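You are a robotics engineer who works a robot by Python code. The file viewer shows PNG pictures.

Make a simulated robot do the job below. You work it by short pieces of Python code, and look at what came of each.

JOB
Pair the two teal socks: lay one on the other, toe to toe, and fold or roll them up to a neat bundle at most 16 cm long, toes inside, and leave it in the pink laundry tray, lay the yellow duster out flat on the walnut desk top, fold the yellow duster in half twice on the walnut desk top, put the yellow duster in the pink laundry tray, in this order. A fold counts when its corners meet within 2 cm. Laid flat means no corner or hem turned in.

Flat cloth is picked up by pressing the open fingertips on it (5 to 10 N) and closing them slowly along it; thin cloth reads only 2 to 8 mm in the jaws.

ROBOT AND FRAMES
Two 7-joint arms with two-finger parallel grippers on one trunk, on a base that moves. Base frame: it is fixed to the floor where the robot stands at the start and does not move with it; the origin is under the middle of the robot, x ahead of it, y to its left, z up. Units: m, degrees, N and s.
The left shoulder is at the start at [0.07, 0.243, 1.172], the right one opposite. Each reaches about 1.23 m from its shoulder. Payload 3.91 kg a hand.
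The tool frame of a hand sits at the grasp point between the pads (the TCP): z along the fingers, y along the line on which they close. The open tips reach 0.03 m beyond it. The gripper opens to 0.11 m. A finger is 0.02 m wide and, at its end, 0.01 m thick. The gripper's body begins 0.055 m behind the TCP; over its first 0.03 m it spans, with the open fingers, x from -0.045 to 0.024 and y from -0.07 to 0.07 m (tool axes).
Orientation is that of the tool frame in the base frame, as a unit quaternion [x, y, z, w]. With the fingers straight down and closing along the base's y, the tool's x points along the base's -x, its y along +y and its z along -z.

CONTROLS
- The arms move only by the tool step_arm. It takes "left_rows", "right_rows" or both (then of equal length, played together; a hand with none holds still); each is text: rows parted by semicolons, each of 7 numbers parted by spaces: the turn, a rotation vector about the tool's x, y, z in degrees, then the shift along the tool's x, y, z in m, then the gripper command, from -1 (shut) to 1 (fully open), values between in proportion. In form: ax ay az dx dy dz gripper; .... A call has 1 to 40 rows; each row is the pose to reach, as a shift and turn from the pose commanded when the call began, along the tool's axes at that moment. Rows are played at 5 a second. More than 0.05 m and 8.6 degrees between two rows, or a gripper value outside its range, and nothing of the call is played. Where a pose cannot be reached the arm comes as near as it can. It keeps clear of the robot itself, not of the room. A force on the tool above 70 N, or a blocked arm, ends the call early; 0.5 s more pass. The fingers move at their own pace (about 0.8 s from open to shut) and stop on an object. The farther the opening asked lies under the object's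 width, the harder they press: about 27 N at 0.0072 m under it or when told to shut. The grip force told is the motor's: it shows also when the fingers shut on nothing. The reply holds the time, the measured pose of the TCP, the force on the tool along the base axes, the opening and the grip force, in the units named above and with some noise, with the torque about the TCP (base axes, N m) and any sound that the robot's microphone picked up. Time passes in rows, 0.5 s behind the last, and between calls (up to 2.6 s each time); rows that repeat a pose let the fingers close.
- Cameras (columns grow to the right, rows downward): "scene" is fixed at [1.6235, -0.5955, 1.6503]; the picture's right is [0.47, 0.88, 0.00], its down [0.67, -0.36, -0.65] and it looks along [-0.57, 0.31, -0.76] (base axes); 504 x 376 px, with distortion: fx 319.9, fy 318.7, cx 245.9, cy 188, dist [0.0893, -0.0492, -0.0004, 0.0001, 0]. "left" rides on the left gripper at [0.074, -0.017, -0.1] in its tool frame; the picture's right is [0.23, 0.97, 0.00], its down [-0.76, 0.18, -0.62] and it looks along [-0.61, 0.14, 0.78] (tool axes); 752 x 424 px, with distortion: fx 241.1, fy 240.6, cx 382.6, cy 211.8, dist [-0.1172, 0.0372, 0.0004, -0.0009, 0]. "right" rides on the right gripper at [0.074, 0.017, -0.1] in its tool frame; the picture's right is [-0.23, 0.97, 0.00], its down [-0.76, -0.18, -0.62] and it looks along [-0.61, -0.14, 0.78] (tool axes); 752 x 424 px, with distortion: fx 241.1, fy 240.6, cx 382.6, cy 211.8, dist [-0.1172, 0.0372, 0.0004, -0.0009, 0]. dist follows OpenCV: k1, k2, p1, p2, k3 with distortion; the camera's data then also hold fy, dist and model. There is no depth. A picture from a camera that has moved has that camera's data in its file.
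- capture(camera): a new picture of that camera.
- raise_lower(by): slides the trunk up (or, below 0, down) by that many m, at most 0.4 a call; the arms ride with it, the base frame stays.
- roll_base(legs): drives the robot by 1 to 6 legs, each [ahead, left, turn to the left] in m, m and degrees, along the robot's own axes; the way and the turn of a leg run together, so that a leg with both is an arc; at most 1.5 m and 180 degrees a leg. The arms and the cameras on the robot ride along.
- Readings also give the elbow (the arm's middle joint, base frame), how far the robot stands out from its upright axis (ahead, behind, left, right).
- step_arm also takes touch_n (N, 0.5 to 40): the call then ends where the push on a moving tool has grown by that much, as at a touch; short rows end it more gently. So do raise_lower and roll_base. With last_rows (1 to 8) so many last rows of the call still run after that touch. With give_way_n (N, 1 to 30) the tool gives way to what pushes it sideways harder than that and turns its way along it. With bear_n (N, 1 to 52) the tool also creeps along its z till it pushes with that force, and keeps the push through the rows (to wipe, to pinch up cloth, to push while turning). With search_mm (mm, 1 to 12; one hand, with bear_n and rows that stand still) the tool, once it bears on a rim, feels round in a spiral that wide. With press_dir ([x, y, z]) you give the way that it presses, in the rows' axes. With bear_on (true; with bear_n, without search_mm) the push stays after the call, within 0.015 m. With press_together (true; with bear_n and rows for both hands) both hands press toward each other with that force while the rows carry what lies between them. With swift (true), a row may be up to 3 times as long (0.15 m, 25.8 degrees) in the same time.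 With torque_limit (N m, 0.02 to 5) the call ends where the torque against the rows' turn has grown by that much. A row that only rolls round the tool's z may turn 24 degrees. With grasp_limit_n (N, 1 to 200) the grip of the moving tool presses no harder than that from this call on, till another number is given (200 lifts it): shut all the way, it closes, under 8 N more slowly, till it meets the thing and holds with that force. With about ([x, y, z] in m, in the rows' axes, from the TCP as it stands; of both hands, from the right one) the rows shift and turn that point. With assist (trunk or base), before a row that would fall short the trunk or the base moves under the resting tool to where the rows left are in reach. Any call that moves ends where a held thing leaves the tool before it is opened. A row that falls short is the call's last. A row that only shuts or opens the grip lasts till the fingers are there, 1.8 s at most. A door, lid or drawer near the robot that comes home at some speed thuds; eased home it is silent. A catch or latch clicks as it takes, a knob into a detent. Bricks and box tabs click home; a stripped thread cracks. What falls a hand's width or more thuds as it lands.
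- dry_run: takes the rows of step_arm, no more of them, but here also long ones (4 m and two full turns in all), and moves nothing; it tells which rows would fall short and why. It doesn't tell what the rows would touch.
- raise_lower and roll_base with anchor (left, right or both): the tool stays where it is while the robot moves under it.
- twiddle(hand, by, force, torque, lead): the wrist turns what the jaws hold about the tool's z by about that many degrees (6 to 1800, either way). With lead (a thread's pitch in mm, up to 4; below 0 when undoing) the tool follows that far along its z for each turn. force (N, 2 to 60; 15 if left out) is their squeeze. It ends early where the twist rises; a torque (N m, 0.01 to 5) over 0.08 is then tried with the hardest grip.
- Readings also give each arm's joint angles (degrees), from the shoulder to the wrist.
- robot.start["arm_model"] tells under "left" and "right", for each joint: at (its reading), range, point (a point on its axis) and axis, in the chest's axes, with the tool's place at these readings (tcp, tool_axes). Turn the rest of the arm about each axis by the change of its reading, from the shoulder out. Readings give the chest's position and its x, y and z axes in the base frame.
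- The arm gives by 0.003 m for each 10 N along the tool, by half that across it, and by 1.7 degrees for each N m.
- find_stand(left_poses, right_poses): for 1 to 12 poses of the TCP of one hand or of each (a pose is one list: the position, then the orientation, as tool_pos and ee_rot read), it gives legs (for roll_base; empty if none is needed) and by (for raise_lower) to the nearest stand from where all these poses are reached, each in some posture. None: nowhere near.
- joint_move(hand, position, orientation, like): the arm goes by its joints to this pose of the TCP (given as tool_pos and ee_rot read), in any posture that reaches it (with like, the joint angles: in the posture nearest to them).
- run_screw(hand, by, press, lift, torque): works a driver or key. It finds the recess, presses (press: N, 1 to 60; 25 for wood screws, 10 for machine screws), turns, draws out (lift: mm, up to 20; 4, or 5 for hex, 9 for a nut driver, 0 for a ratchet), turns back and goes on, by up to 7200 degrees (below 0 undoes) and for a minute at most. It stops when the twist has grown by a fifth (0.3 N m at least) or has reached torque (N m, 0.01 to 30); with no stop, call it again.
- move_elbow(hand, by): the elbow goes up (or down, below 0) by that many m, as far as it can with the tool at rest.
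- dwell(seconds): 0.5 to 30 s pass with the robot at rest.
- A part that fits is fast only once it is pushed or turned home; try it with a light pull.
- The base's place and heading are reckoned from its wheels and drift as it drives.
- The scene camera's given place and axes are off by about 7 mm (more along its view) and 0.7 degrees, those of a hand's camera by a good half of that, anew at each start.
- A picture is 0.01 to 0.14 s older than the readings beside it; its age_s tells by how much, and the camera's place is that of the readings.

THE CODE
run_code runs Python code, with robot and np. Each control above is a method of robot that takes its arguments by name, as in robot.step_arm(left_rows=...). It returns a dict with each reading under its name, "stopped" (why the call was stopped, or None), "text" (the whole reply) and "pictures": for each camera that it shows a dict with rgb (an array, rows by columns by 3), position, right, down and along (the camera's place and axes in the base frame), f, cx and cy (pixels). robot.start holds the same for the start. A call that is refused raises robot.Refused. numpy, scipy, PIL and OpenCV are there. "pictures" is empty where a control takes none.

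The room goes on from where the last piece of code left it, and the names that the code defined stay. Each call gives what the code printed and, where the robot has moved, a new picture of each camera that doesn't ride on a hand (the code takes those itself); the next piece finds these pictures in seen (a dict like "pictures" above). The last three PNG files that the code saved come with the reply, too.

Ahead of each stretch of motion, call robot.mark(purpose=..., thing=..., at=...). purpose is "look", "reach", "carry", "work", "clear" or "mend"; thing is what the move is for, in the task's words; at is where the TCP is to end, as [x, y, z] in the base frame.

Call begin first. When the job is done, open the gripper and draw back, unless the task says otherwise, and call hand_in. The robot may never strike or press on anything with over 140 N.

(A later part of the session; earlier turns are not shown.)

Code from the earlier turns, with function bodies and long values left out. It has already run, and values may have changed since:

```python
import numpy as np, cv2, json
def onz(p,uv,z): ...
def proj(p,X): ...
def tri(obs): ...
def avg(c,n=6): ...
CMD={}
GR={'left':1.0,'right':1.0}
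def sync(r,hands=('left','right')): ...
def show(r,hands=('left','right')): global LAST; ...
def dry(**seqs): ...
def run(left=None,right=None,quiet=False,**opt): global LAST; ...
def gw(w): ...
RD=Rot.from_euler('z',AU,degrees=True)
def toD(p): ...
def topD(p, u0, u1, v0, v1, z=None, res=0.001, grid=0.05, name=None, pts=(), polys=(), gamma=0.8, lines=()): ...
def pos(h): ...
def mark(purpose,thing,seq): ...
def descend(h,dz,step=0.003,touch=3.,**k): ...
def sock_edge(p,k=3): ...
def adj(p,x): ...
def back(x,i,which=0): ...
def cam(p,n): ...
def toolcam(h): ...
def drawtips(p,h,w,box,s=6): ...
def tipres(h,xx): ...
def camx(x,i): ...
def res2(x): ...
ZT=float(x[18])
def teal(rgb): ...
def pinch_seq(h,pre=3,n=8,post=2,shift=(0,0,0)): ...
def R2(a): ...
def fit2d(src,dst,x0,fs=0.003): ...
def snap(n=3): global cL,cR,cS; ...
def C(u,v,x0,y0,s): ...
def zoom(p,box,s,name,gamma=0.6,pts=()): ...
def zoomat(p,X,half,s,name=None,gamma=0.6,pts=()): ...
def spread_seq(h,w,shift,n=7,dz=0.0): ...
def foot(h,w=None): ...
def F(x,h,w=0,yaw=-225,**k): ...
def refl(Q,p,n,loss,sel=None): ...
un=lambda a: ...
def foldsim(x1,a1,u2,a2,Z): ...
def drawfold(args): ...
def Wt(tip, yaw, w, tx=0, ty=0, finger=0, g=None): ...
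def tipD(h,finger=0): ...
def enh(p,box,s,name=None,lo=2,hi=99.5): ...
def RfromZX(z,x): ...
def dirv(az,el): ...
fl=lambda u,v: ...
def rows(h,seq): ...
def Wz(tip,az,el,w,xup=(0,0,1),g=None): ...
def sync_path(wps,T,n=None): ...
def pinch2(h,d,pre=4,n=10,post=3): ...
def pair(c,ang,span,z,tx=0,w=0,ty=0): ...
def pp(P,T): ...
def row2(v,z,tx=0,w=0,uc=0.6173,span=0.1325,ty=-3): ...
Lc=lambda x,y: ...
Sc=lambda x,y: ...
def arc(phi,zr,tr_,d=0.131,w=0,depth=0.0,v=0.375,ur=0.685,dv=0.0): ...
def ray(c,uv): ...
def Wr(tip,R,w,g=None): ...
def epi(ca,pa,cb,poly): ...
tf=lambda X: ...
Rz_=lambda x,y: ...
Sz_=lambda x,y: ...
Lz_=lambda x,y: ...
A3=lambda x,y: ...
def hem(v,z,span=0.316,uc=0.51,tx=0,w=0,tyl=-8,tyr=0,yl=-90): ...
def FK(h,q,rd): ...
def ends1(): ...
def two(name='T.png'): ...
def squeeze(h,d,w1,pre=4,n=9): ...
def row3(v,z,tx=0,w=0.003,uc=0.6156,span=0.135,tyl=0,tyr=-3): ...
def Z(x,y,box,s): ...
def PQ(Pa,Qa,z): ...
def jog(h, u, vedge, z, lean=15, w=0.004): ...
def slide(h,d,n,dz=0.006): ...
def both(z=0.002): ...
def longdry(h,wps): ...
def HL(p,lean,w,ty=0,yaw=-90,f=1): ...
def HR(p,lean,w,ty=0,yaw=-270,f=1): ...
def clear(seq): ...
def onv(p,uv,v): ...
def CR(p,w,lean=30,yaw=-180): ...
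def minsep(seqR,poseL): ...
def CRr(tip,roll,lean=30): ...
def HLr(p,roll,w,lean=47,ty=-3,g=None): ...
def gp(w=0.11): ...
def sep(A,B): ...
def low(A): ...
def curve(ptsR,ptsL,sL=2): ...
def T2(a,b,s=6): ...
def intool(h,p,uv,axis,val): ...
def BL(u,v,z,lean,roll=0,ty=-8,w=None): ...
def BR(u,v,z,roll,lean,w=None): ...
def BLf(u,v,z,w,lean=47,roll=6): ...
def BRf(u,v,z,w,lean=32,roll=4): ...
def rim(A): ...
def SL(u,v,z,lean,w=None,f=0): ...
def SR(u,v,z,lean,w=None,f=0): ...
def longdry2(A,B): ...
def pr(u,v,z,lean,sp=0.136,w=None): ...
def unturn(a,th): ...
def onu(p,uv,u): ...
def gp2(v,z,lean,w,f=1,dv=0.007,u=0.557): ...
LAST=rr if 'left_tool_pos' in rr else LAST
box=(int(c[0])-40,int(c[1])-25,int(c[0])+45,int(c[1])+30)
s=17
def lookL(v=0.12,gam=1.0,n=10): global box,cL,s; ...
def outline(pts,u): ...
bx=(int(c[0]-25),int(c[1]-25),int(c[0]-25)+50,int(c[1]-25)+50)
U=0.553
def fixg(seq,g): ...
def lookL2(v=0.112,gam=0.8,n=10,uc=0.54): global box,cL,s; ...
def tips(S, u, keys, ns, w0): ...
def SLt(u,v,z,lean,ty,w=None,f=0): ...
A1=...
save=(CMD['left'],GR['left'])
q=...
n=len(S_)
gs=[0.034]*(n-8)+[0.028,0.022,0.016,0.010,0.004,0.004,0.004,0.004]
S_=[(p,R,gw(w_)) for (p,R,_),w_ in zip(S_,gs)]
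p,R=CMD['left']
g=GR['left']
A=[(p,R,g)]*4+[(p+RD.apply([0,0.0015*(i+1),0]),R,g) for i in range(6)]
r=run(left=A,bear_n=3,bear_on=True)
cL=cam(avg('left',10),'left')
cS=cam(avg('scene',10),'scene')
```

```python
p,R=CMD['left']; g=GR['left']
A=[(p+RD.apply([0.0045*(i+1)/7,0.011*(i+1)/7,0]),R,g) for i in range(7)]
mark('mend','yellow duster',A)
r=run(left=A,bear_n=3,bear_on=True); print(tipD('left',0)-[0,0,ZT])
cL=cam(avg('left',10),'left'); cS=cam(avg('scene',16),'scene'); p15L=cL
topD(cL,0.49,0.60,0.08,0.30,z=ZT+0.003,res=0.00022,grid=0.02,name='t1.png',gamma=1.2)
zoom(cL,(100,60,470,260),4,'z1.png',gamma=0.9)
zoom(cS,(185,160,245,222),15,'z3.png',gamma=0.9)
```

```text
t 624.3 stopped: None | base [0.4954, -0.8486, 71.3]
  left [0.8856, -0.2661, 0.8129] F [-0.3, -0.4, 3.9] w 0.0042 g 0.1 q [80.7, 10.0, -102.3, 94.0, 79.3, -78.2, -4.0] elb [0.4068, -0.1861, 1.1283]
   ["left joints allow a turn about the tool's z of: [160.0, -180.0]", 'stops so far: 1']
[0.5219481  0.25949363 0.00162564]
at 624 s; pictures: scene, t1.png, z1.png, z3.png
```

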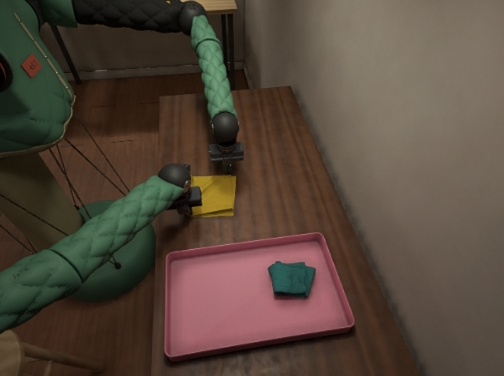

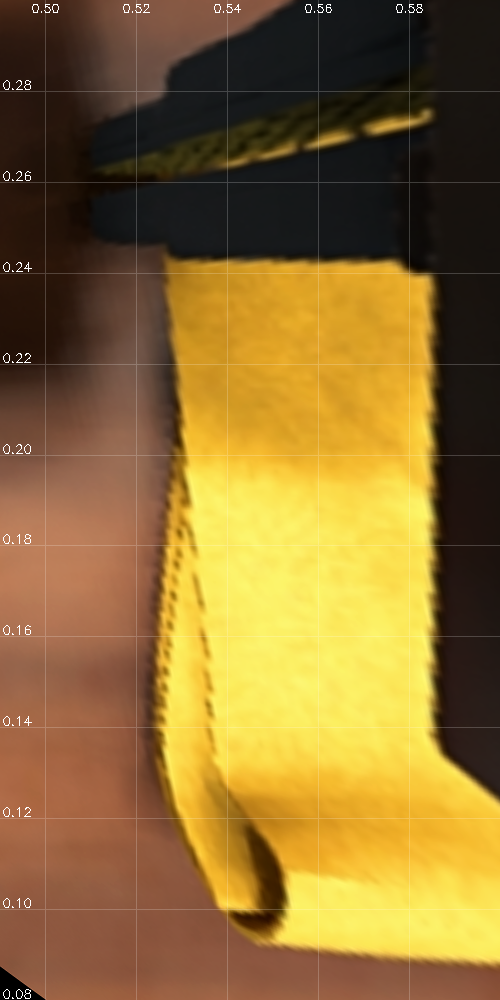

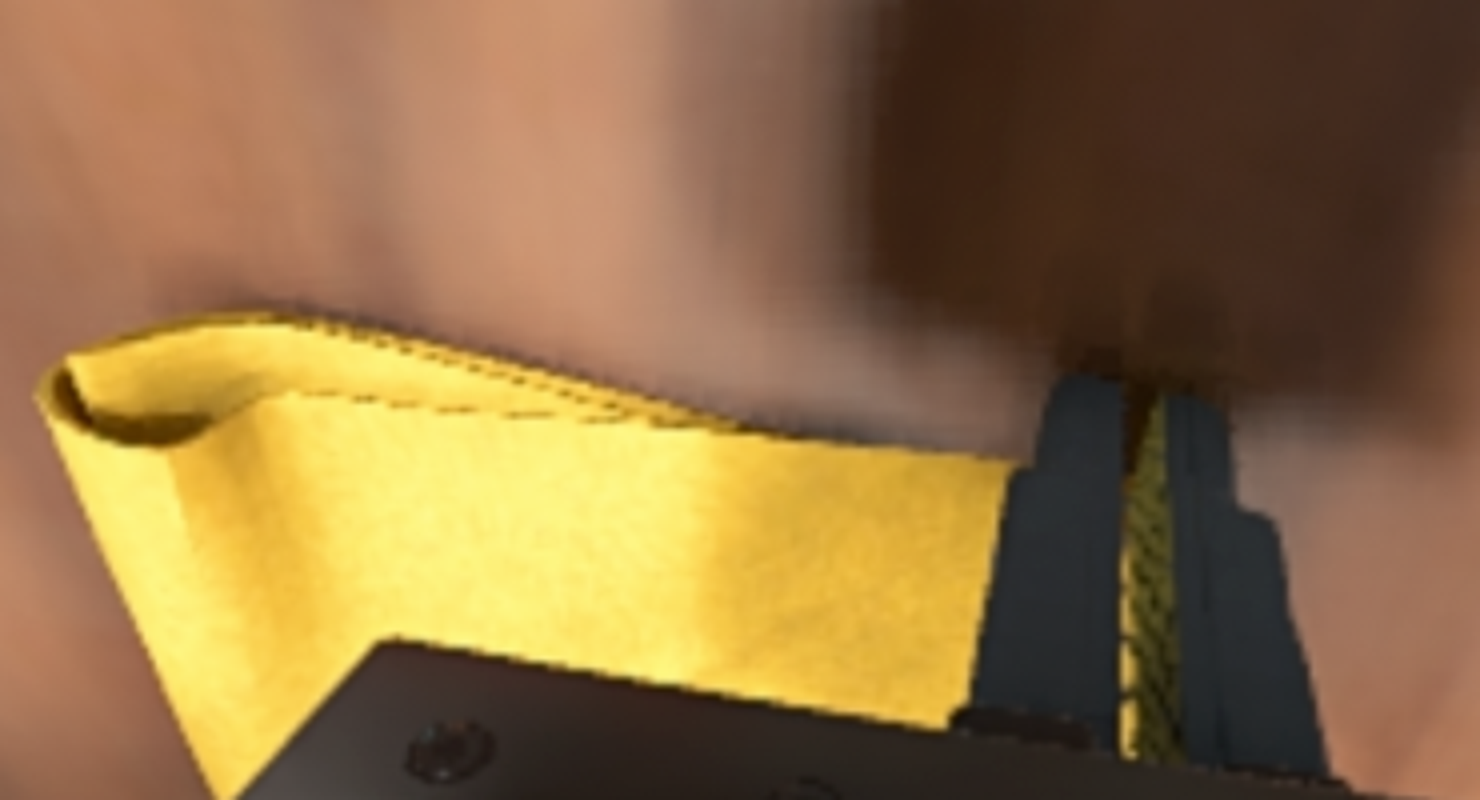

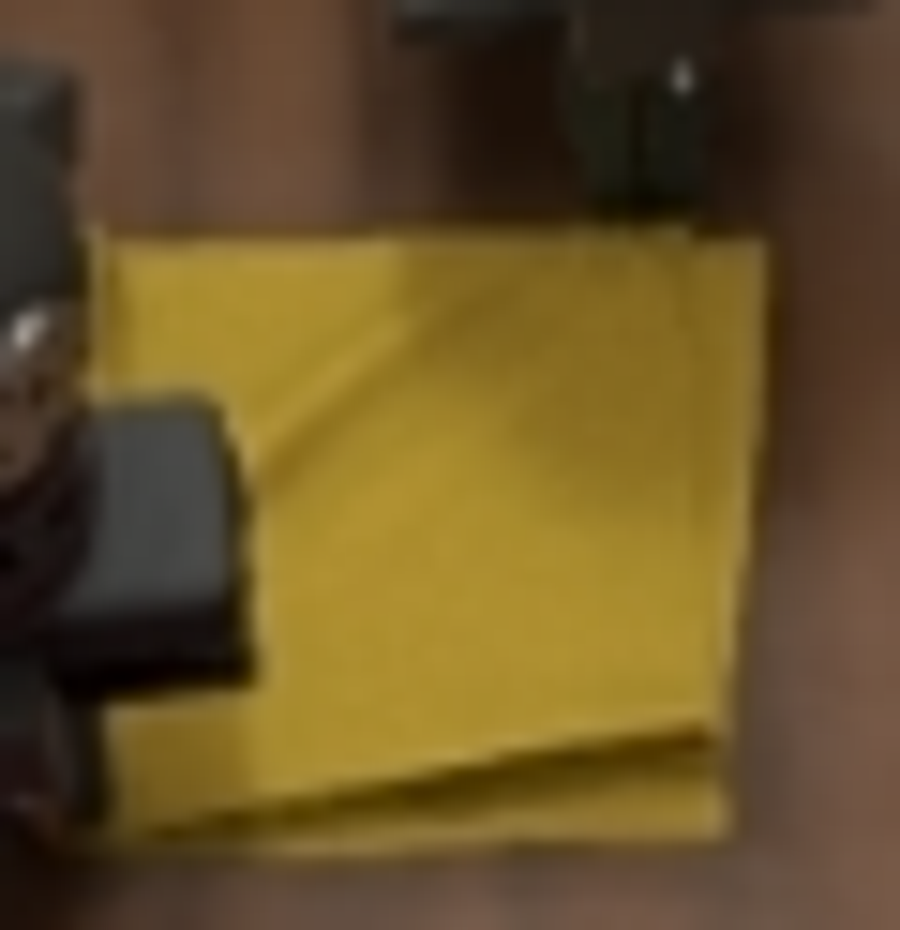

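```python
B=[SR(0.689,0.1175,0.008,-2,0.013,1),SR(0.689,0.118,0.009,-2,0.021,1),SR(0.689,0.119,0.011,-2,0.029,1),SR(0.689,0.121,0.015,-2,0.037,1),SR(0.689,0.124,0.021,-2,0.045,1),SR(0.689,0.126,0.028,-2,0.045,1),SR(0.689,0.127,0.032,-2,0.045,1)]
mark('mend','yellow duster',B)
r=run(right=B); show(r,('left',))
```

```text
t 626.1 stopped: None | base [0.4954, -0.8486, 71.3]
  right [0.9983, -0.4707, 0.8405] F [-0.6, -1.1, -0.3] w 0.0451 g 0.1 q [58.3, 78.5, -81.4, 131.9, -105.2, 66.4, -35.8] elb [1.2837, -0.9113, 1.1523]
   ["right joints allow a turn about the tool's z of: [210.0, -130.0]", 'stops so far: 1']
t 626.1 stopped: None | base [0.4954, -0.8486, 71.3]
  left [0.8855, -0.2645, 0.8114] F [-0.2, 0.0, 4.5] w 0.0041 g 0.0 q [80.7, 10.0, -102.3, 94.0, 79.2, -78.1, -4.0] elb [0.4029, -0.1807, 1.1266]
   ["right joints allow a turn about the tool's z of: [210.0, -130.0]", 'stops so far: 1']
at 626 s; pictures: scene
```

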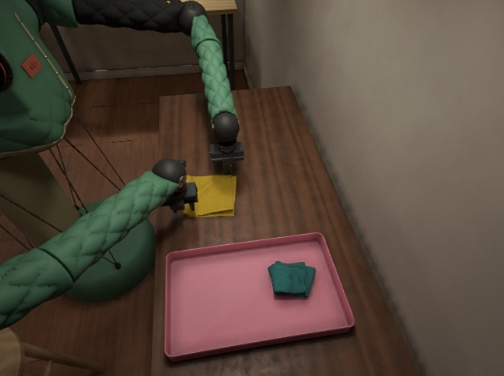

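```python
cL=cam(avg('left',10),'left'); cS=cam(avg('scene',16),'scene'); cR=cam(avg('right',8),'right'); p16L=cL
topD(cL,0.49,0.60,0.08,0.30,z=ZT+0.003,res=0.00022,grid=0.02,name='t1.png',gamma=1.2)
topD(cR,0.56,0.74,0.06,0.30,z=ZT+0.005,res=0.0003,grid=0.02,name='t3.png',gamma=1.0)
zoom(cS,(185,160,245,222),15,'z3.png',gamma=0.9)
```

```text
at 626 s; pictures: t1.png, t3.png, z3.png
```

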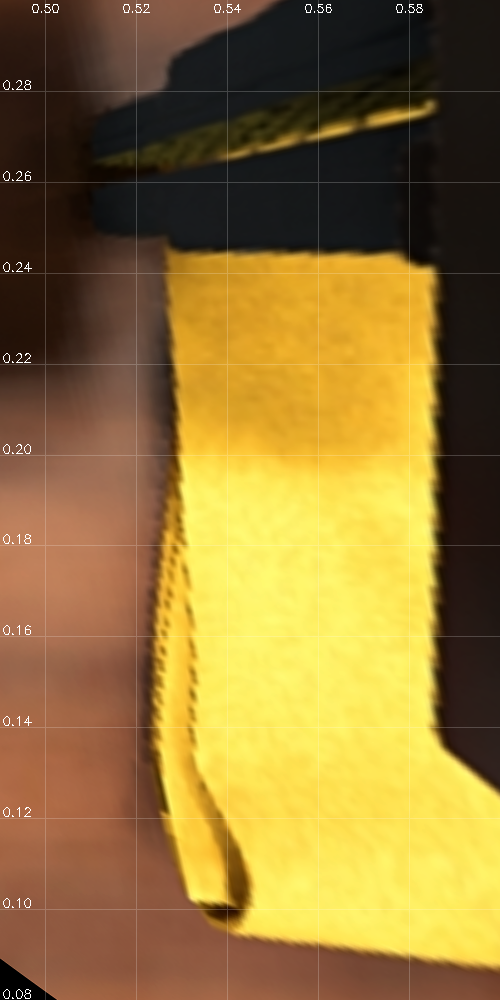

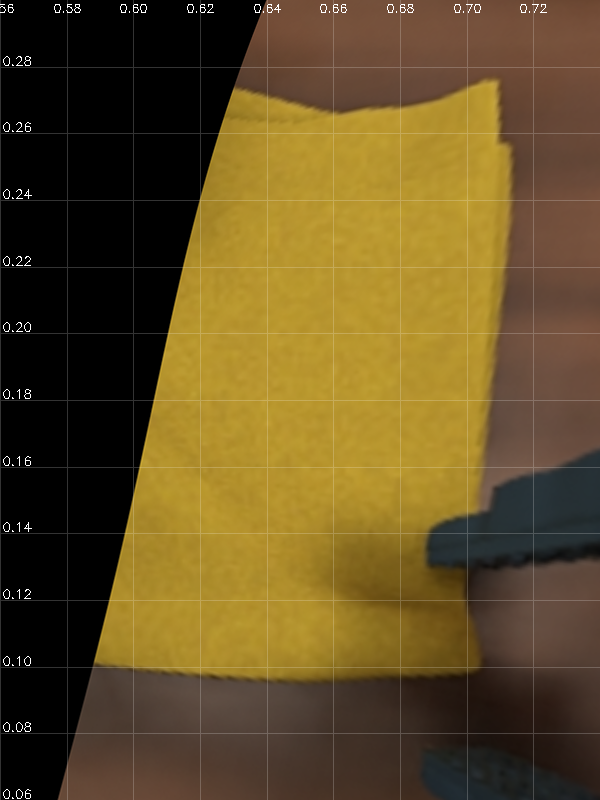

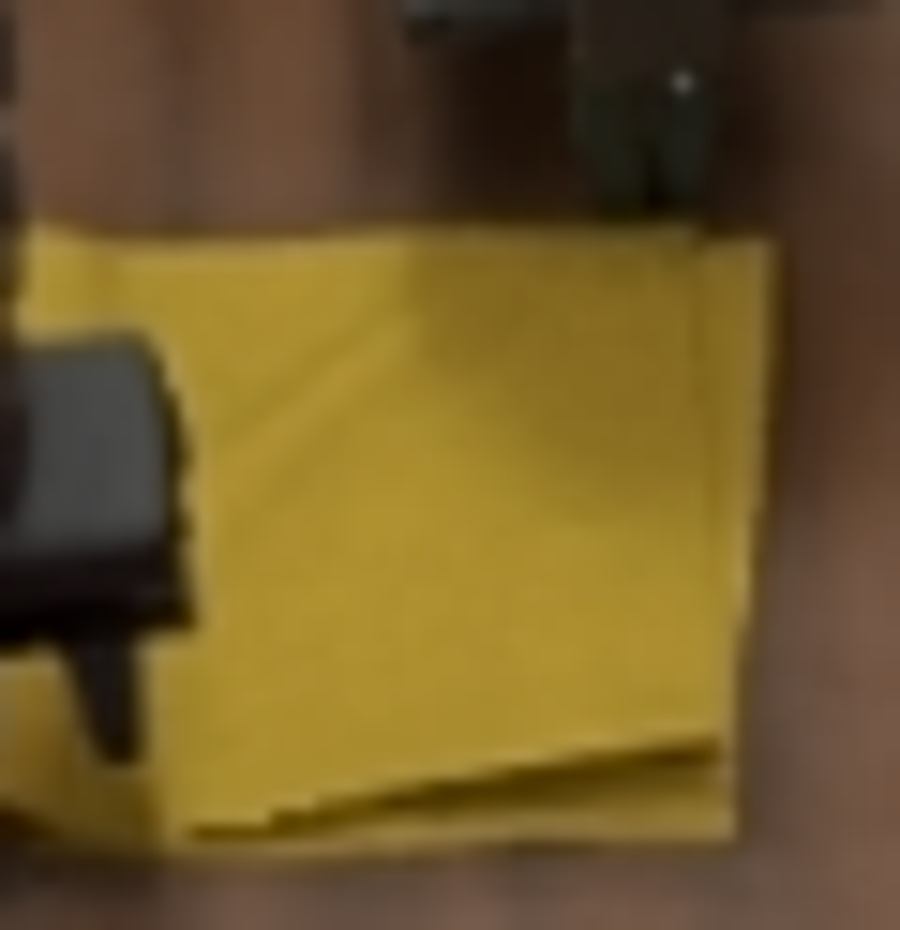

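```python
def sceneC(n=20,name='z3.png'):
    global cS
    cS=cam(avg('scene',n),'scene'); zoom(cS,(185,160,245,222),15,name,gamma=0.9)
    im=cS['rgb'].astype(float); Y=(im[...,1]-im[...,2])
    return Y
Y0=(cS['rgb'][...,1].astype(float)-cS['rgb'][...,2])
print(np.round(Y0[173:182,227:240]).astype(int))
sync(LAST,('left',)); p,R=CMD['left']; g=GR['left']; print(tipD('left',0)-[0,0,ZT])
d=[(-0.002,0),(-0.004,0.0005),(-0.0055,0.002),(-0.006,0.0037),(-0.006,0.0054),(-0.006,0.007)]
A=[(p+RD.apply([a,b,0]),R,g) for a,b in d]
mark('mend','yellow duster',A)
r=run(left=A,bear_n=3,bear_on=True); print(tipD('left',0)-[0,0,ZT])
cL=cam(avg('left',10),'left'); p17L=cL
topD(cL,0.49,0.60,0.08,0.30,z=ZT+0.003,res=0.00022,grid=0.02,name='t1.png',gamma=1.2)
Y=sceneC(); print(np.round(Y[173:182,227:240]).astype(int))
```

```text
[[13  6 10 12 10  9  9 10 11 11 12 12 13]
 [23 22 23 21 18 15 14 14 15 14 14 14 14]
 [39 39 38 35 31 27 26 27 25 20 16 14 14]
 [52 51 50 48 44 44 44 43 39 29 20 15 15]
 [60 59 59 57 56 57 57 55 49 36 22 16 15]
 [65 65 63 63 62 63 64 62 54 39 23 17 14]
 [67 67 67 66 66 66 67 65 56 39 24 17 15]
 [69 69 69 67 67 68 69 66 57 39 24 16 15]
 [69 69 69 69 68 69 69 66 56 40 24 17 16]]
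[5.21397306e-01 2.60922896e-01 1.23959092e-04]
t 627.6 stopped: None | base [0.4954, -0.8486, 71.3]
  left [0.8825, -0.2585, 0.8122] F [-0.8, -1.3, 3.1] w 0.0041 g 0.1 q [80.7, 10.5, -102.1, 93.7, 79.3, -78.1, -4.8] elb [0.4021, -0.1833, 1.1247]
   ["left joints allow a turn about the tool's z of: [160.0, -180.0]", 'stops so far: 1']
[0.5165931  0.26560474 0.00092396]
[[24 27 29 30 28 23 18 13 12 12 12 12 13]
 [43 43 44 43 40 34 26 20 18 18 16 14 14]
 [55 55 55 53 50 44 38 33 32 30 23 17 15]
 [61 61 60 60 57 55 52 50 48 42 31 20 15]
 [65 65 65 64 64 62 61 60 58 50 35 22 16]
 [67 68 67 67 68 65 66 66 64 53 36 22 16]
 [70 69 69 69 69 67 67 67 65 55 37 22 17]
 [71 70 70 70 69 68 67 68 65 55 38 23 17]
 [71 71 70 70 70 69 68 68 66 55 38 22 17]]
at 628 s; pictures: scene, t1.png, z3.png
```

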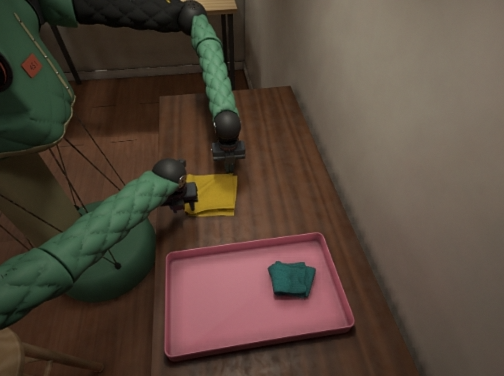

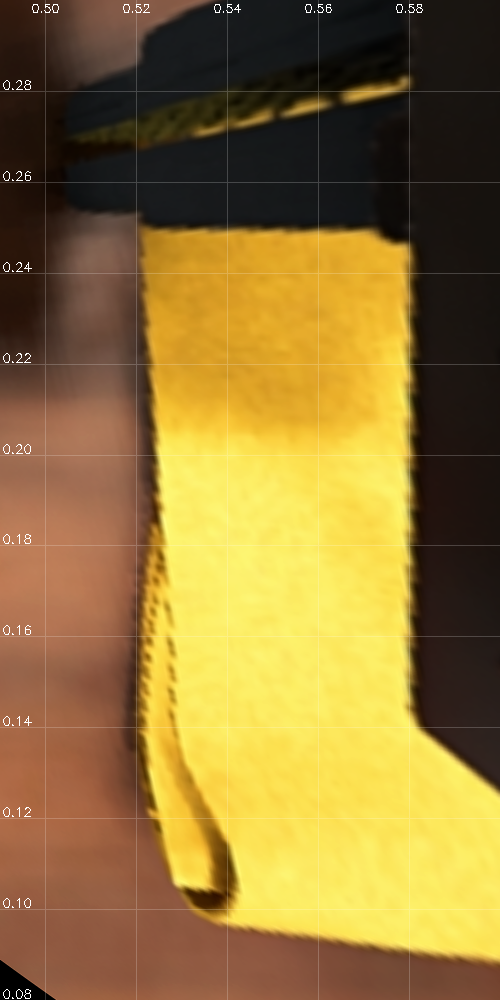

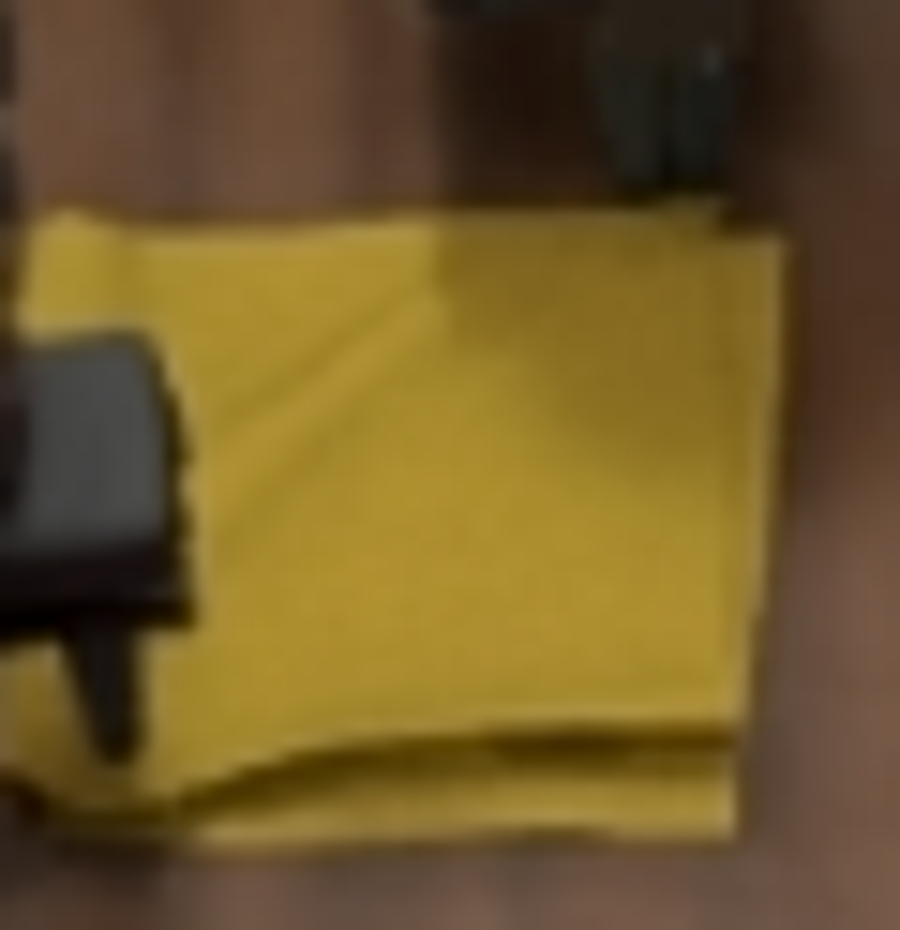

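```python
cR=cam(avg('right',10),'right')
topD(cR,0.60,0.74,0.08,0.30,z=ZT+0.005,res=0.00025,grid=0.02,name='t3.png',gamma=1.0)
c=proj(cR,np.array([[0.70,0.26,ZT+0.01]]))[0]; bR=(int(c[0])-50,int(c[1])-45,int(c[0])+40,int(c[1])+45); zoom(cR,bR,11,'z2.png',gamma=1.0); print(bR,cR['position']-[0,0,ZT])
bS=(195,200,240,222); zoom(cS,bS,28,'z3.png',gamma=0.9)
```

```text
(554, 89, 644, 179) [0.64482277 0.11322761 0.17357376]
at 628 s; pictures: t3.png, z2.png, z3.png
```

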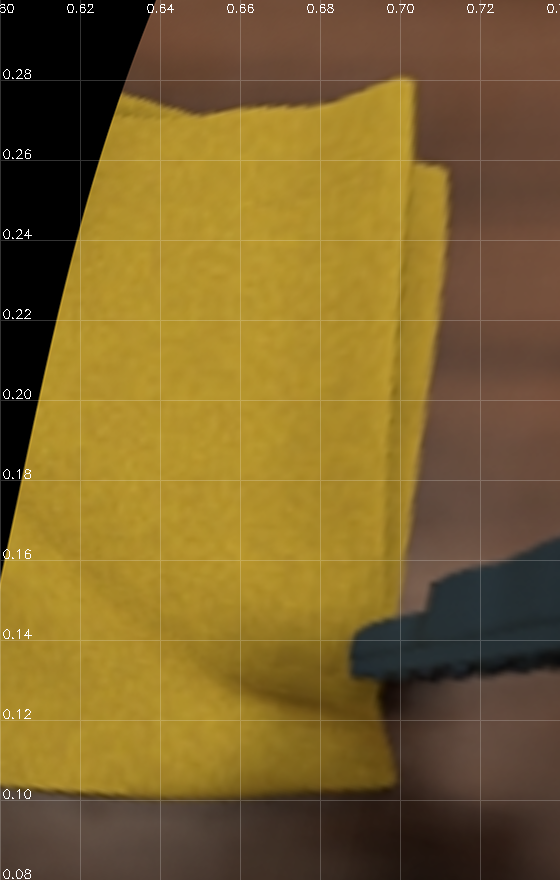

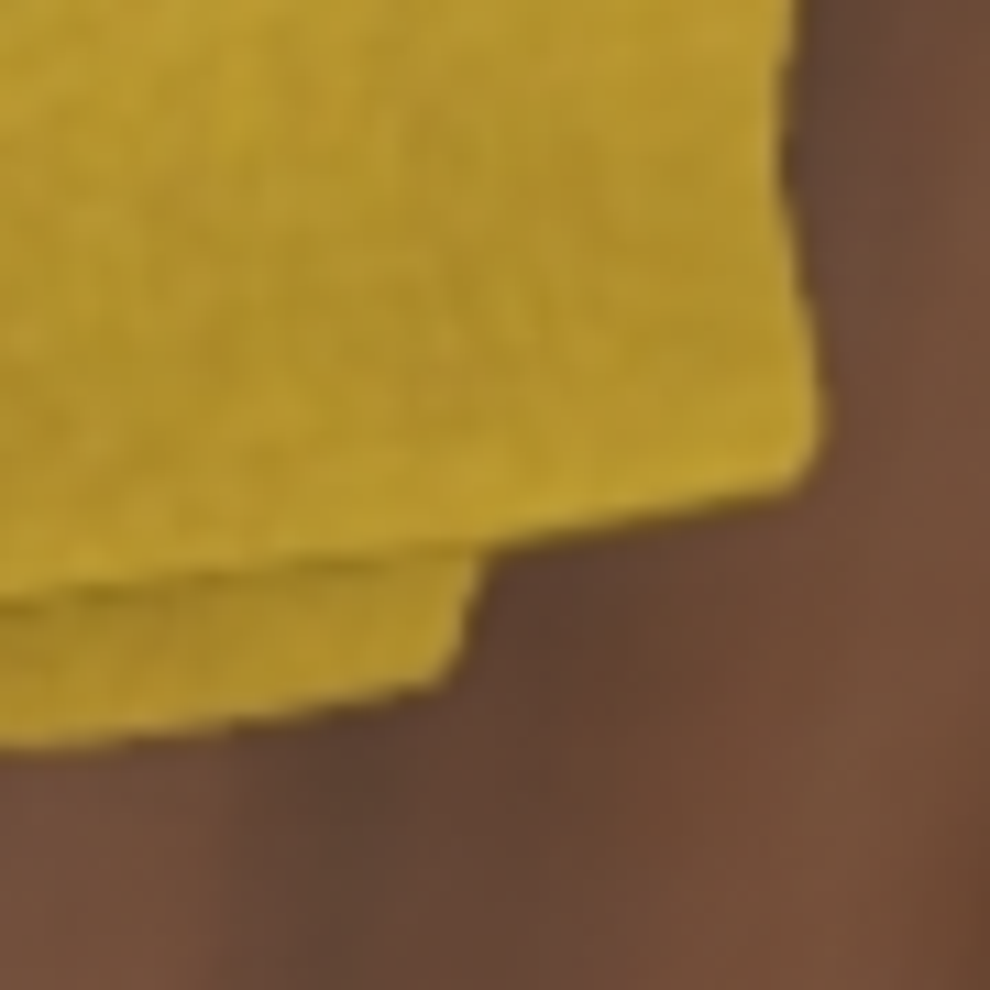

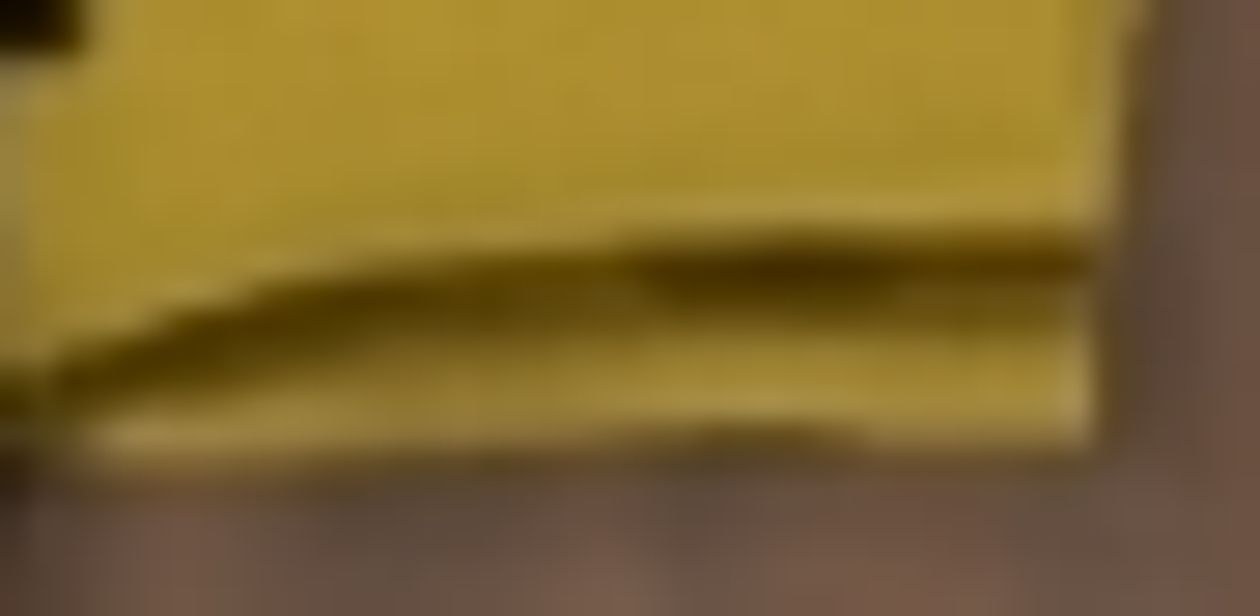

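```python
print('top',tri([(cR,Z(805,485,bR,11)),(cS,Z(1108,228,bS,28))]))
print('bottom',tri([(cR,Z(445,683,bR,11)),(cS,Z(1097,450,bS,28))]))
for sx,sy in [(800,222),(500,252),(250,295)]:
    # point on the crease seen by the scene camera, for a few heights
    print([np.round(onz(cS,Z(sx,sy,bS,28),ZT+z)[0][:2],4).tolist() for z in (0.015,0.02,0.025)])
for sx,sy in [(480,548),(200,578),(0,600)]:
    print([np.round(onz(cR,Z(sx,sy,bR,11),ZT+z)[0][:2],4).tolist() for z in (0.015,0.02,0.025)])
```

```text
top (array([0.69693731, 0.26334764, 0.80437784]), [0.0007021350988371051, 0.000702135098837286])
bottom (array([0.7130103 , 0.26020555, 0.78366681]), [3.6674524608304277e-06, 3.667452460847665e-06])
[[0.6847, 0.2287], [0.6884, 0.2285], [0.6921, 0.2284]]
[[0.6844, 0.1935], [0.688, 0.1936], [0.6917, 0.1937]]
[[0.6867, 0.1643], [0.6903, 0.1646], [0.694, 0.1648]]
[[0.6996, 0.2504], [0.6979, 0.2461], [0.6962, 0.2418]]
[[0.6978, 0.2323], [0.6961, 0.2285], [0.6944, 0.2248]]
[[0.6965, 0.2193], [0.6949, 0.2159], [0.6933, 0.2126]]
at 628 s; pictures: none, as the robot has not moved
```

```python
sync(LAST,('left',))
A=[SLt(0.5166,0.2656,0.022,0,1.5,0.004),SLt(0.53,0.215,0.055,-2,-3,0.02),SL(0.552,0.118,0.055,-5,0.046,0)]
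B=[SR(0.690,0.135,0.048,-2,0.045,1),SR(0.690,0.19,0.055,0,0.025,0),SR(0.689,0.247,0.034,0,0.004,0)]
q=sync_path({'left':A,'right':B},[0,0.7,1.5,2.6]); n=len(q['left']); print(n)
gl=[0.004]*5+[0.011,0.018,0.025,0.032,0.039]+[0.046]*(n-10); gr=[0.045]*5+[0.038,0.031,0.024,0.017,0.010]+[0.004]*(n-10)
q['left']=[(p,R,gw(w_)) for (p,R,_),w_ in zip(q['left'],gl)]; q['right']=[(p,R,gw(w_)) for (p,R,_),w_ in zip(q['right'],gr)]
print(low(q['left']),low(q['right']),sep(q['left'],q['right']))
dry(**q)
mark('mend','yellow duster',q['right'])
r=run(**q)
for h in('left','right'): print(h,tipD(h,0)-[0,0,ZT])
```

```text
15
[0.002 0.006 0.012 0.018 0.026 0.036 0.046 0.053 0.053 0.053 0.052 0.052
 0.051 0.051 0.051] [0.03  0.034 0.039 0.042 0.046 0.049 0.051 0.053 0.053 0.051 0.048 0.044
 0.039 0.034 0.032] [0.084 0.083 0.082 0.079 0.074 0.059 0.057 0.055 0.053 0.051 0.048 0.045
 0.044 0.047 0.05 ]
DRY every row is in reach
t 631.1 stopped: None | base [0.4954, -0.8486, 71.3]
  left [0.8626, -0.4077, 0.8652] F [-0.4, -0.2, -0.2] w 0.0461 g 0.0 q [80.7, 11.3, -100.6, 114.3, 68.8, -76.3, 16.0] elb [0.3938, -0.1807, 1.1311]
  right [1.0457, -0.3376, 0.8445] F [0.1, 0.2, -0.3] w 0.004 g 0.0 q [63.4, 67.1, -79.5, 114.3, -97.3, 72.5, -44.1] elb [1.2795, -0.8052, 1.124]
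   ["left joints allow a turn about the tool's z of: [190.0, -180.0]", "right joints allow a turn about the tool's z of: [210.0, -120.0]", 'stops so far: 1']
left [0.55161851 0.12084903 0.05431426]
right [0.69119166 0.24464486 0.03387309]
at 631 s; pictures: scene
```

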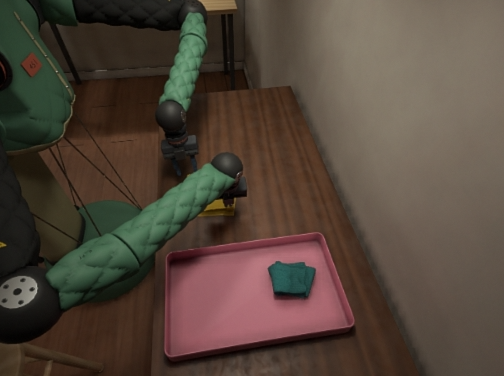

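```python
def lookAll(v=0.125):
    global cL,box,s,bx,cS
    cL=cam(avg('left',12),'left')
    c=proj(cL,np.array([[0.532,v,ZT+0.012]])).reshape(-1)
    box=(int(c[0])-50,int(c[1])-30,int(c[0])+50,int(c[1])+40); s=12
    zoom(cL,box,s,'z1.png',gamma=0.9)
    topD(cL,0.50,0.62,0.07,0.31,z=ZT+0.004,res=0.00025,grid=0.02,name='t1.png',gamma=1.6)
    sceneC()
lookAll(); p18L=cL
```

```text
at 631 s; pictures: z1.png, t1.png, z3.png
```

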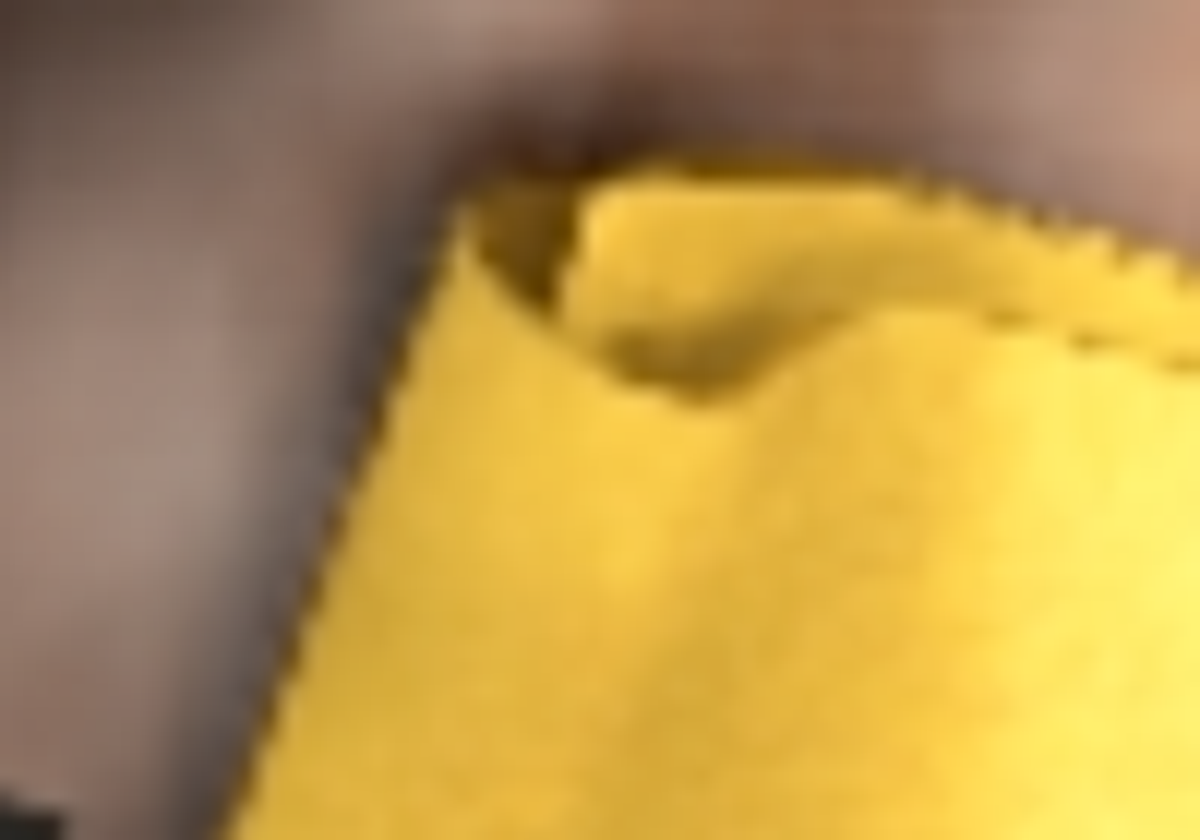

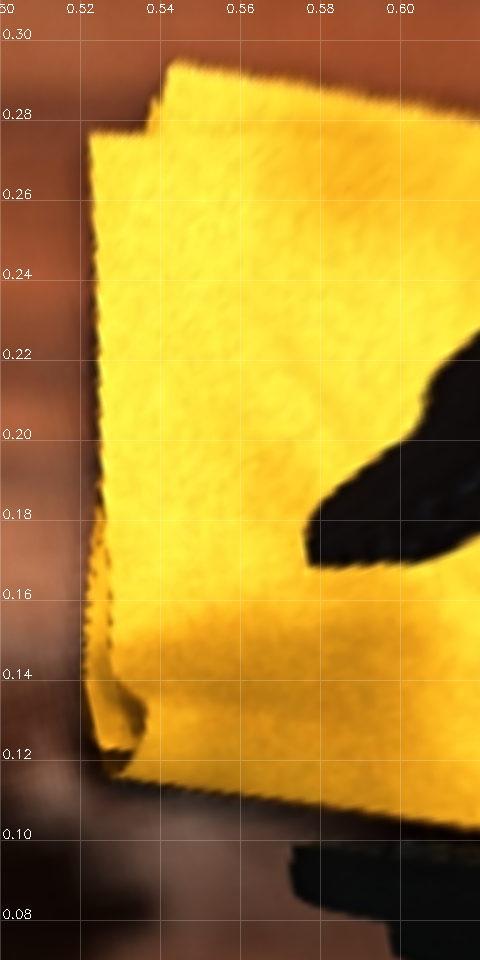

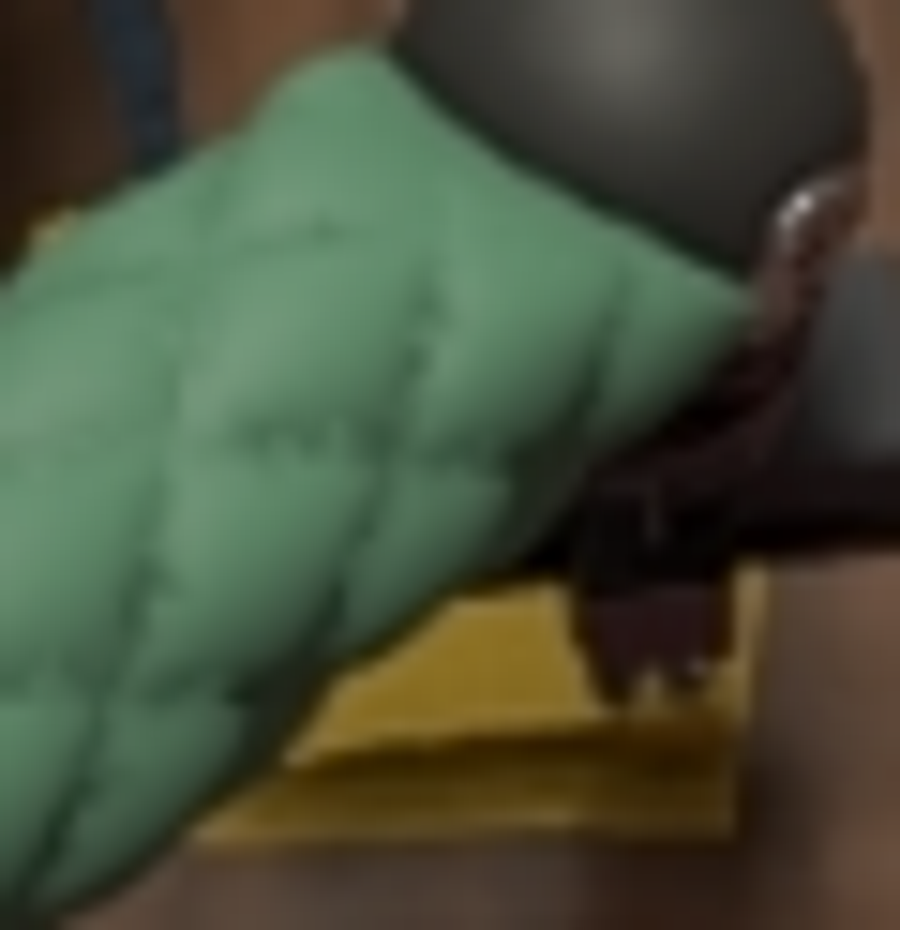

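```python
B=[SR(0.6895,0.247,0.0235,0,0.004,0),SR(0.698,0.247,0.0165,0,0.004,0),SR(0.706,0.247,0.010,0,0.004,0),SR(0.709,0.247,0.0055,0,0.004,0)]
q=sync_path({'right':B},[0,0.6,1.2,1.8,2.3]); q['right']=fixg(q['right'],GR['right'])
print(low(q['right']))
mark('mend','yellow duster',q['right'])
r=run(**q); print(tipD('right',0)-[0,0,ZT])
lookAll(); p19L=cL
```

```text
[0.031 0.028 0.025 0.022 0.019 0.017 0.015 0.013 0.011 0.009 0.007 0.005
 0.004 0.003]
t 634.2 stopped: None | base [0.4954, -0.8486, 71.3]
  right [1.0628, -0.3416, 0.8162] F [0.6, 0.0, -0.4] w 0.004 g 0.1 q [61.3, 67.6, -79.9, 112.1, -98.1, 70.2, -46.8] elb [1.2772, -0.8132, 1.1203]
   ["right joints allow a turn about the tool's z of: [220.0, -120.0]", 'stops so far: 1']
[0.7086568  0.24648304 0.00557309]
at 634 s; pictures: scene, z1.png, t1.png, z3.png
```

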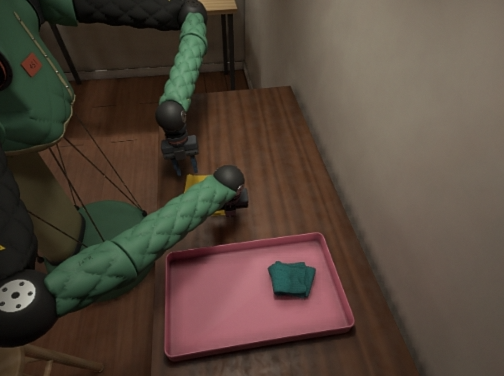

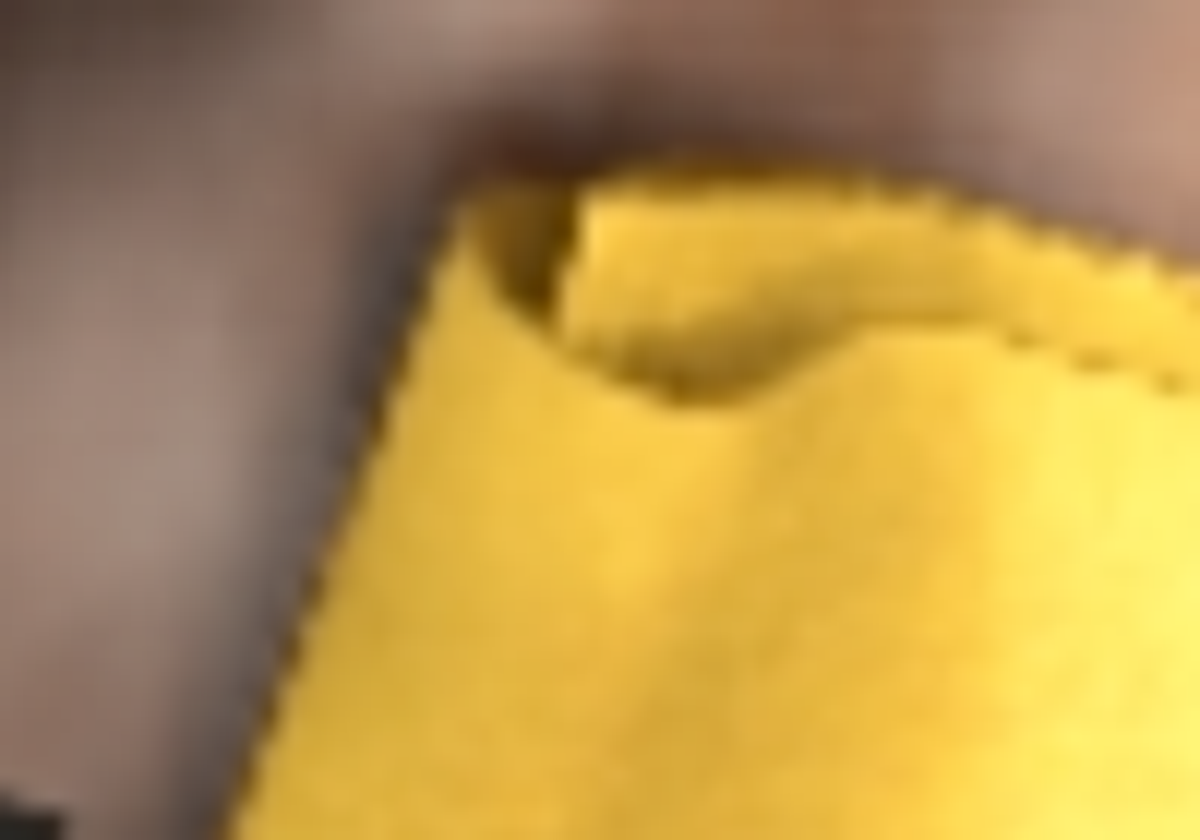

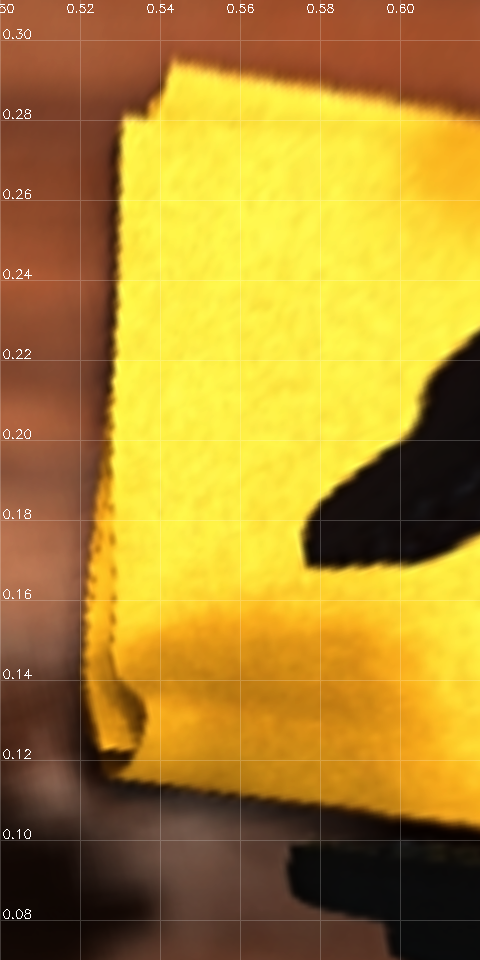

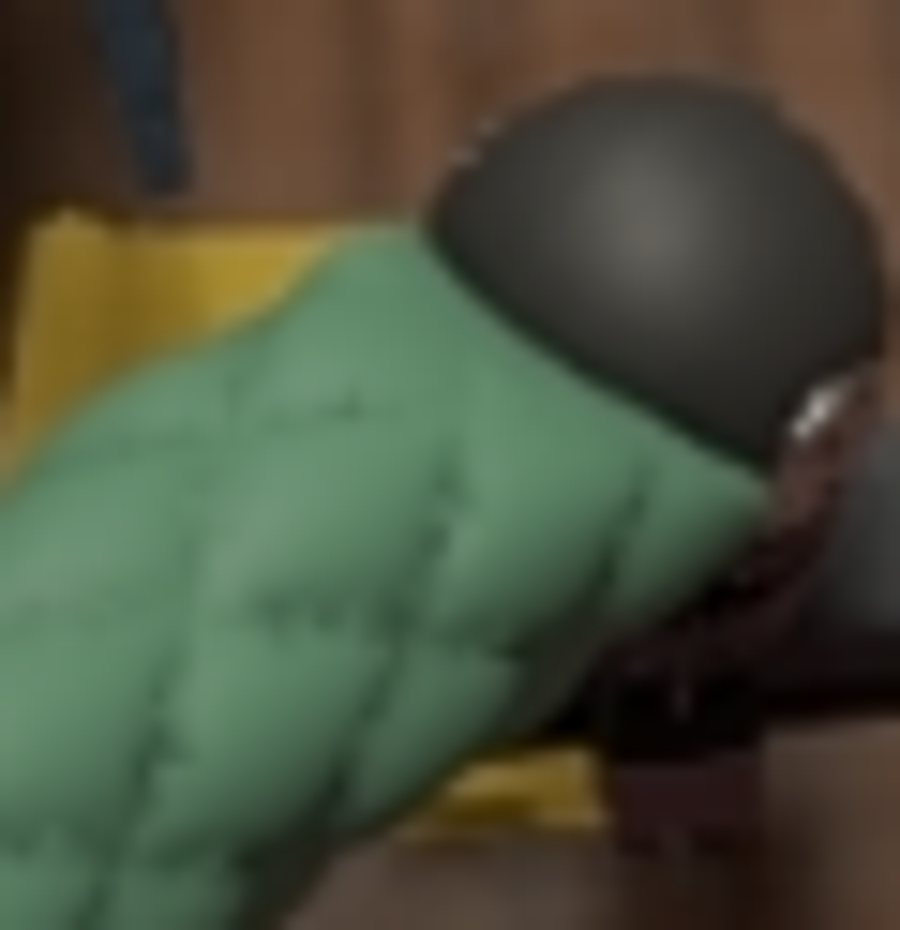

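```python
cR=cam(avg('right',10),'right')
topD(cR,0.60,0.76,0.08,0.30,z=ZT+0.004,res=0.00025,grid=0.02,name='t3.png',gamma=1.0)
zoom(cR,(130,20,520,270),3,'z2.png',gamma=1.0)
```

```text
at 634 s; pictures: t3.png, z2.png
```

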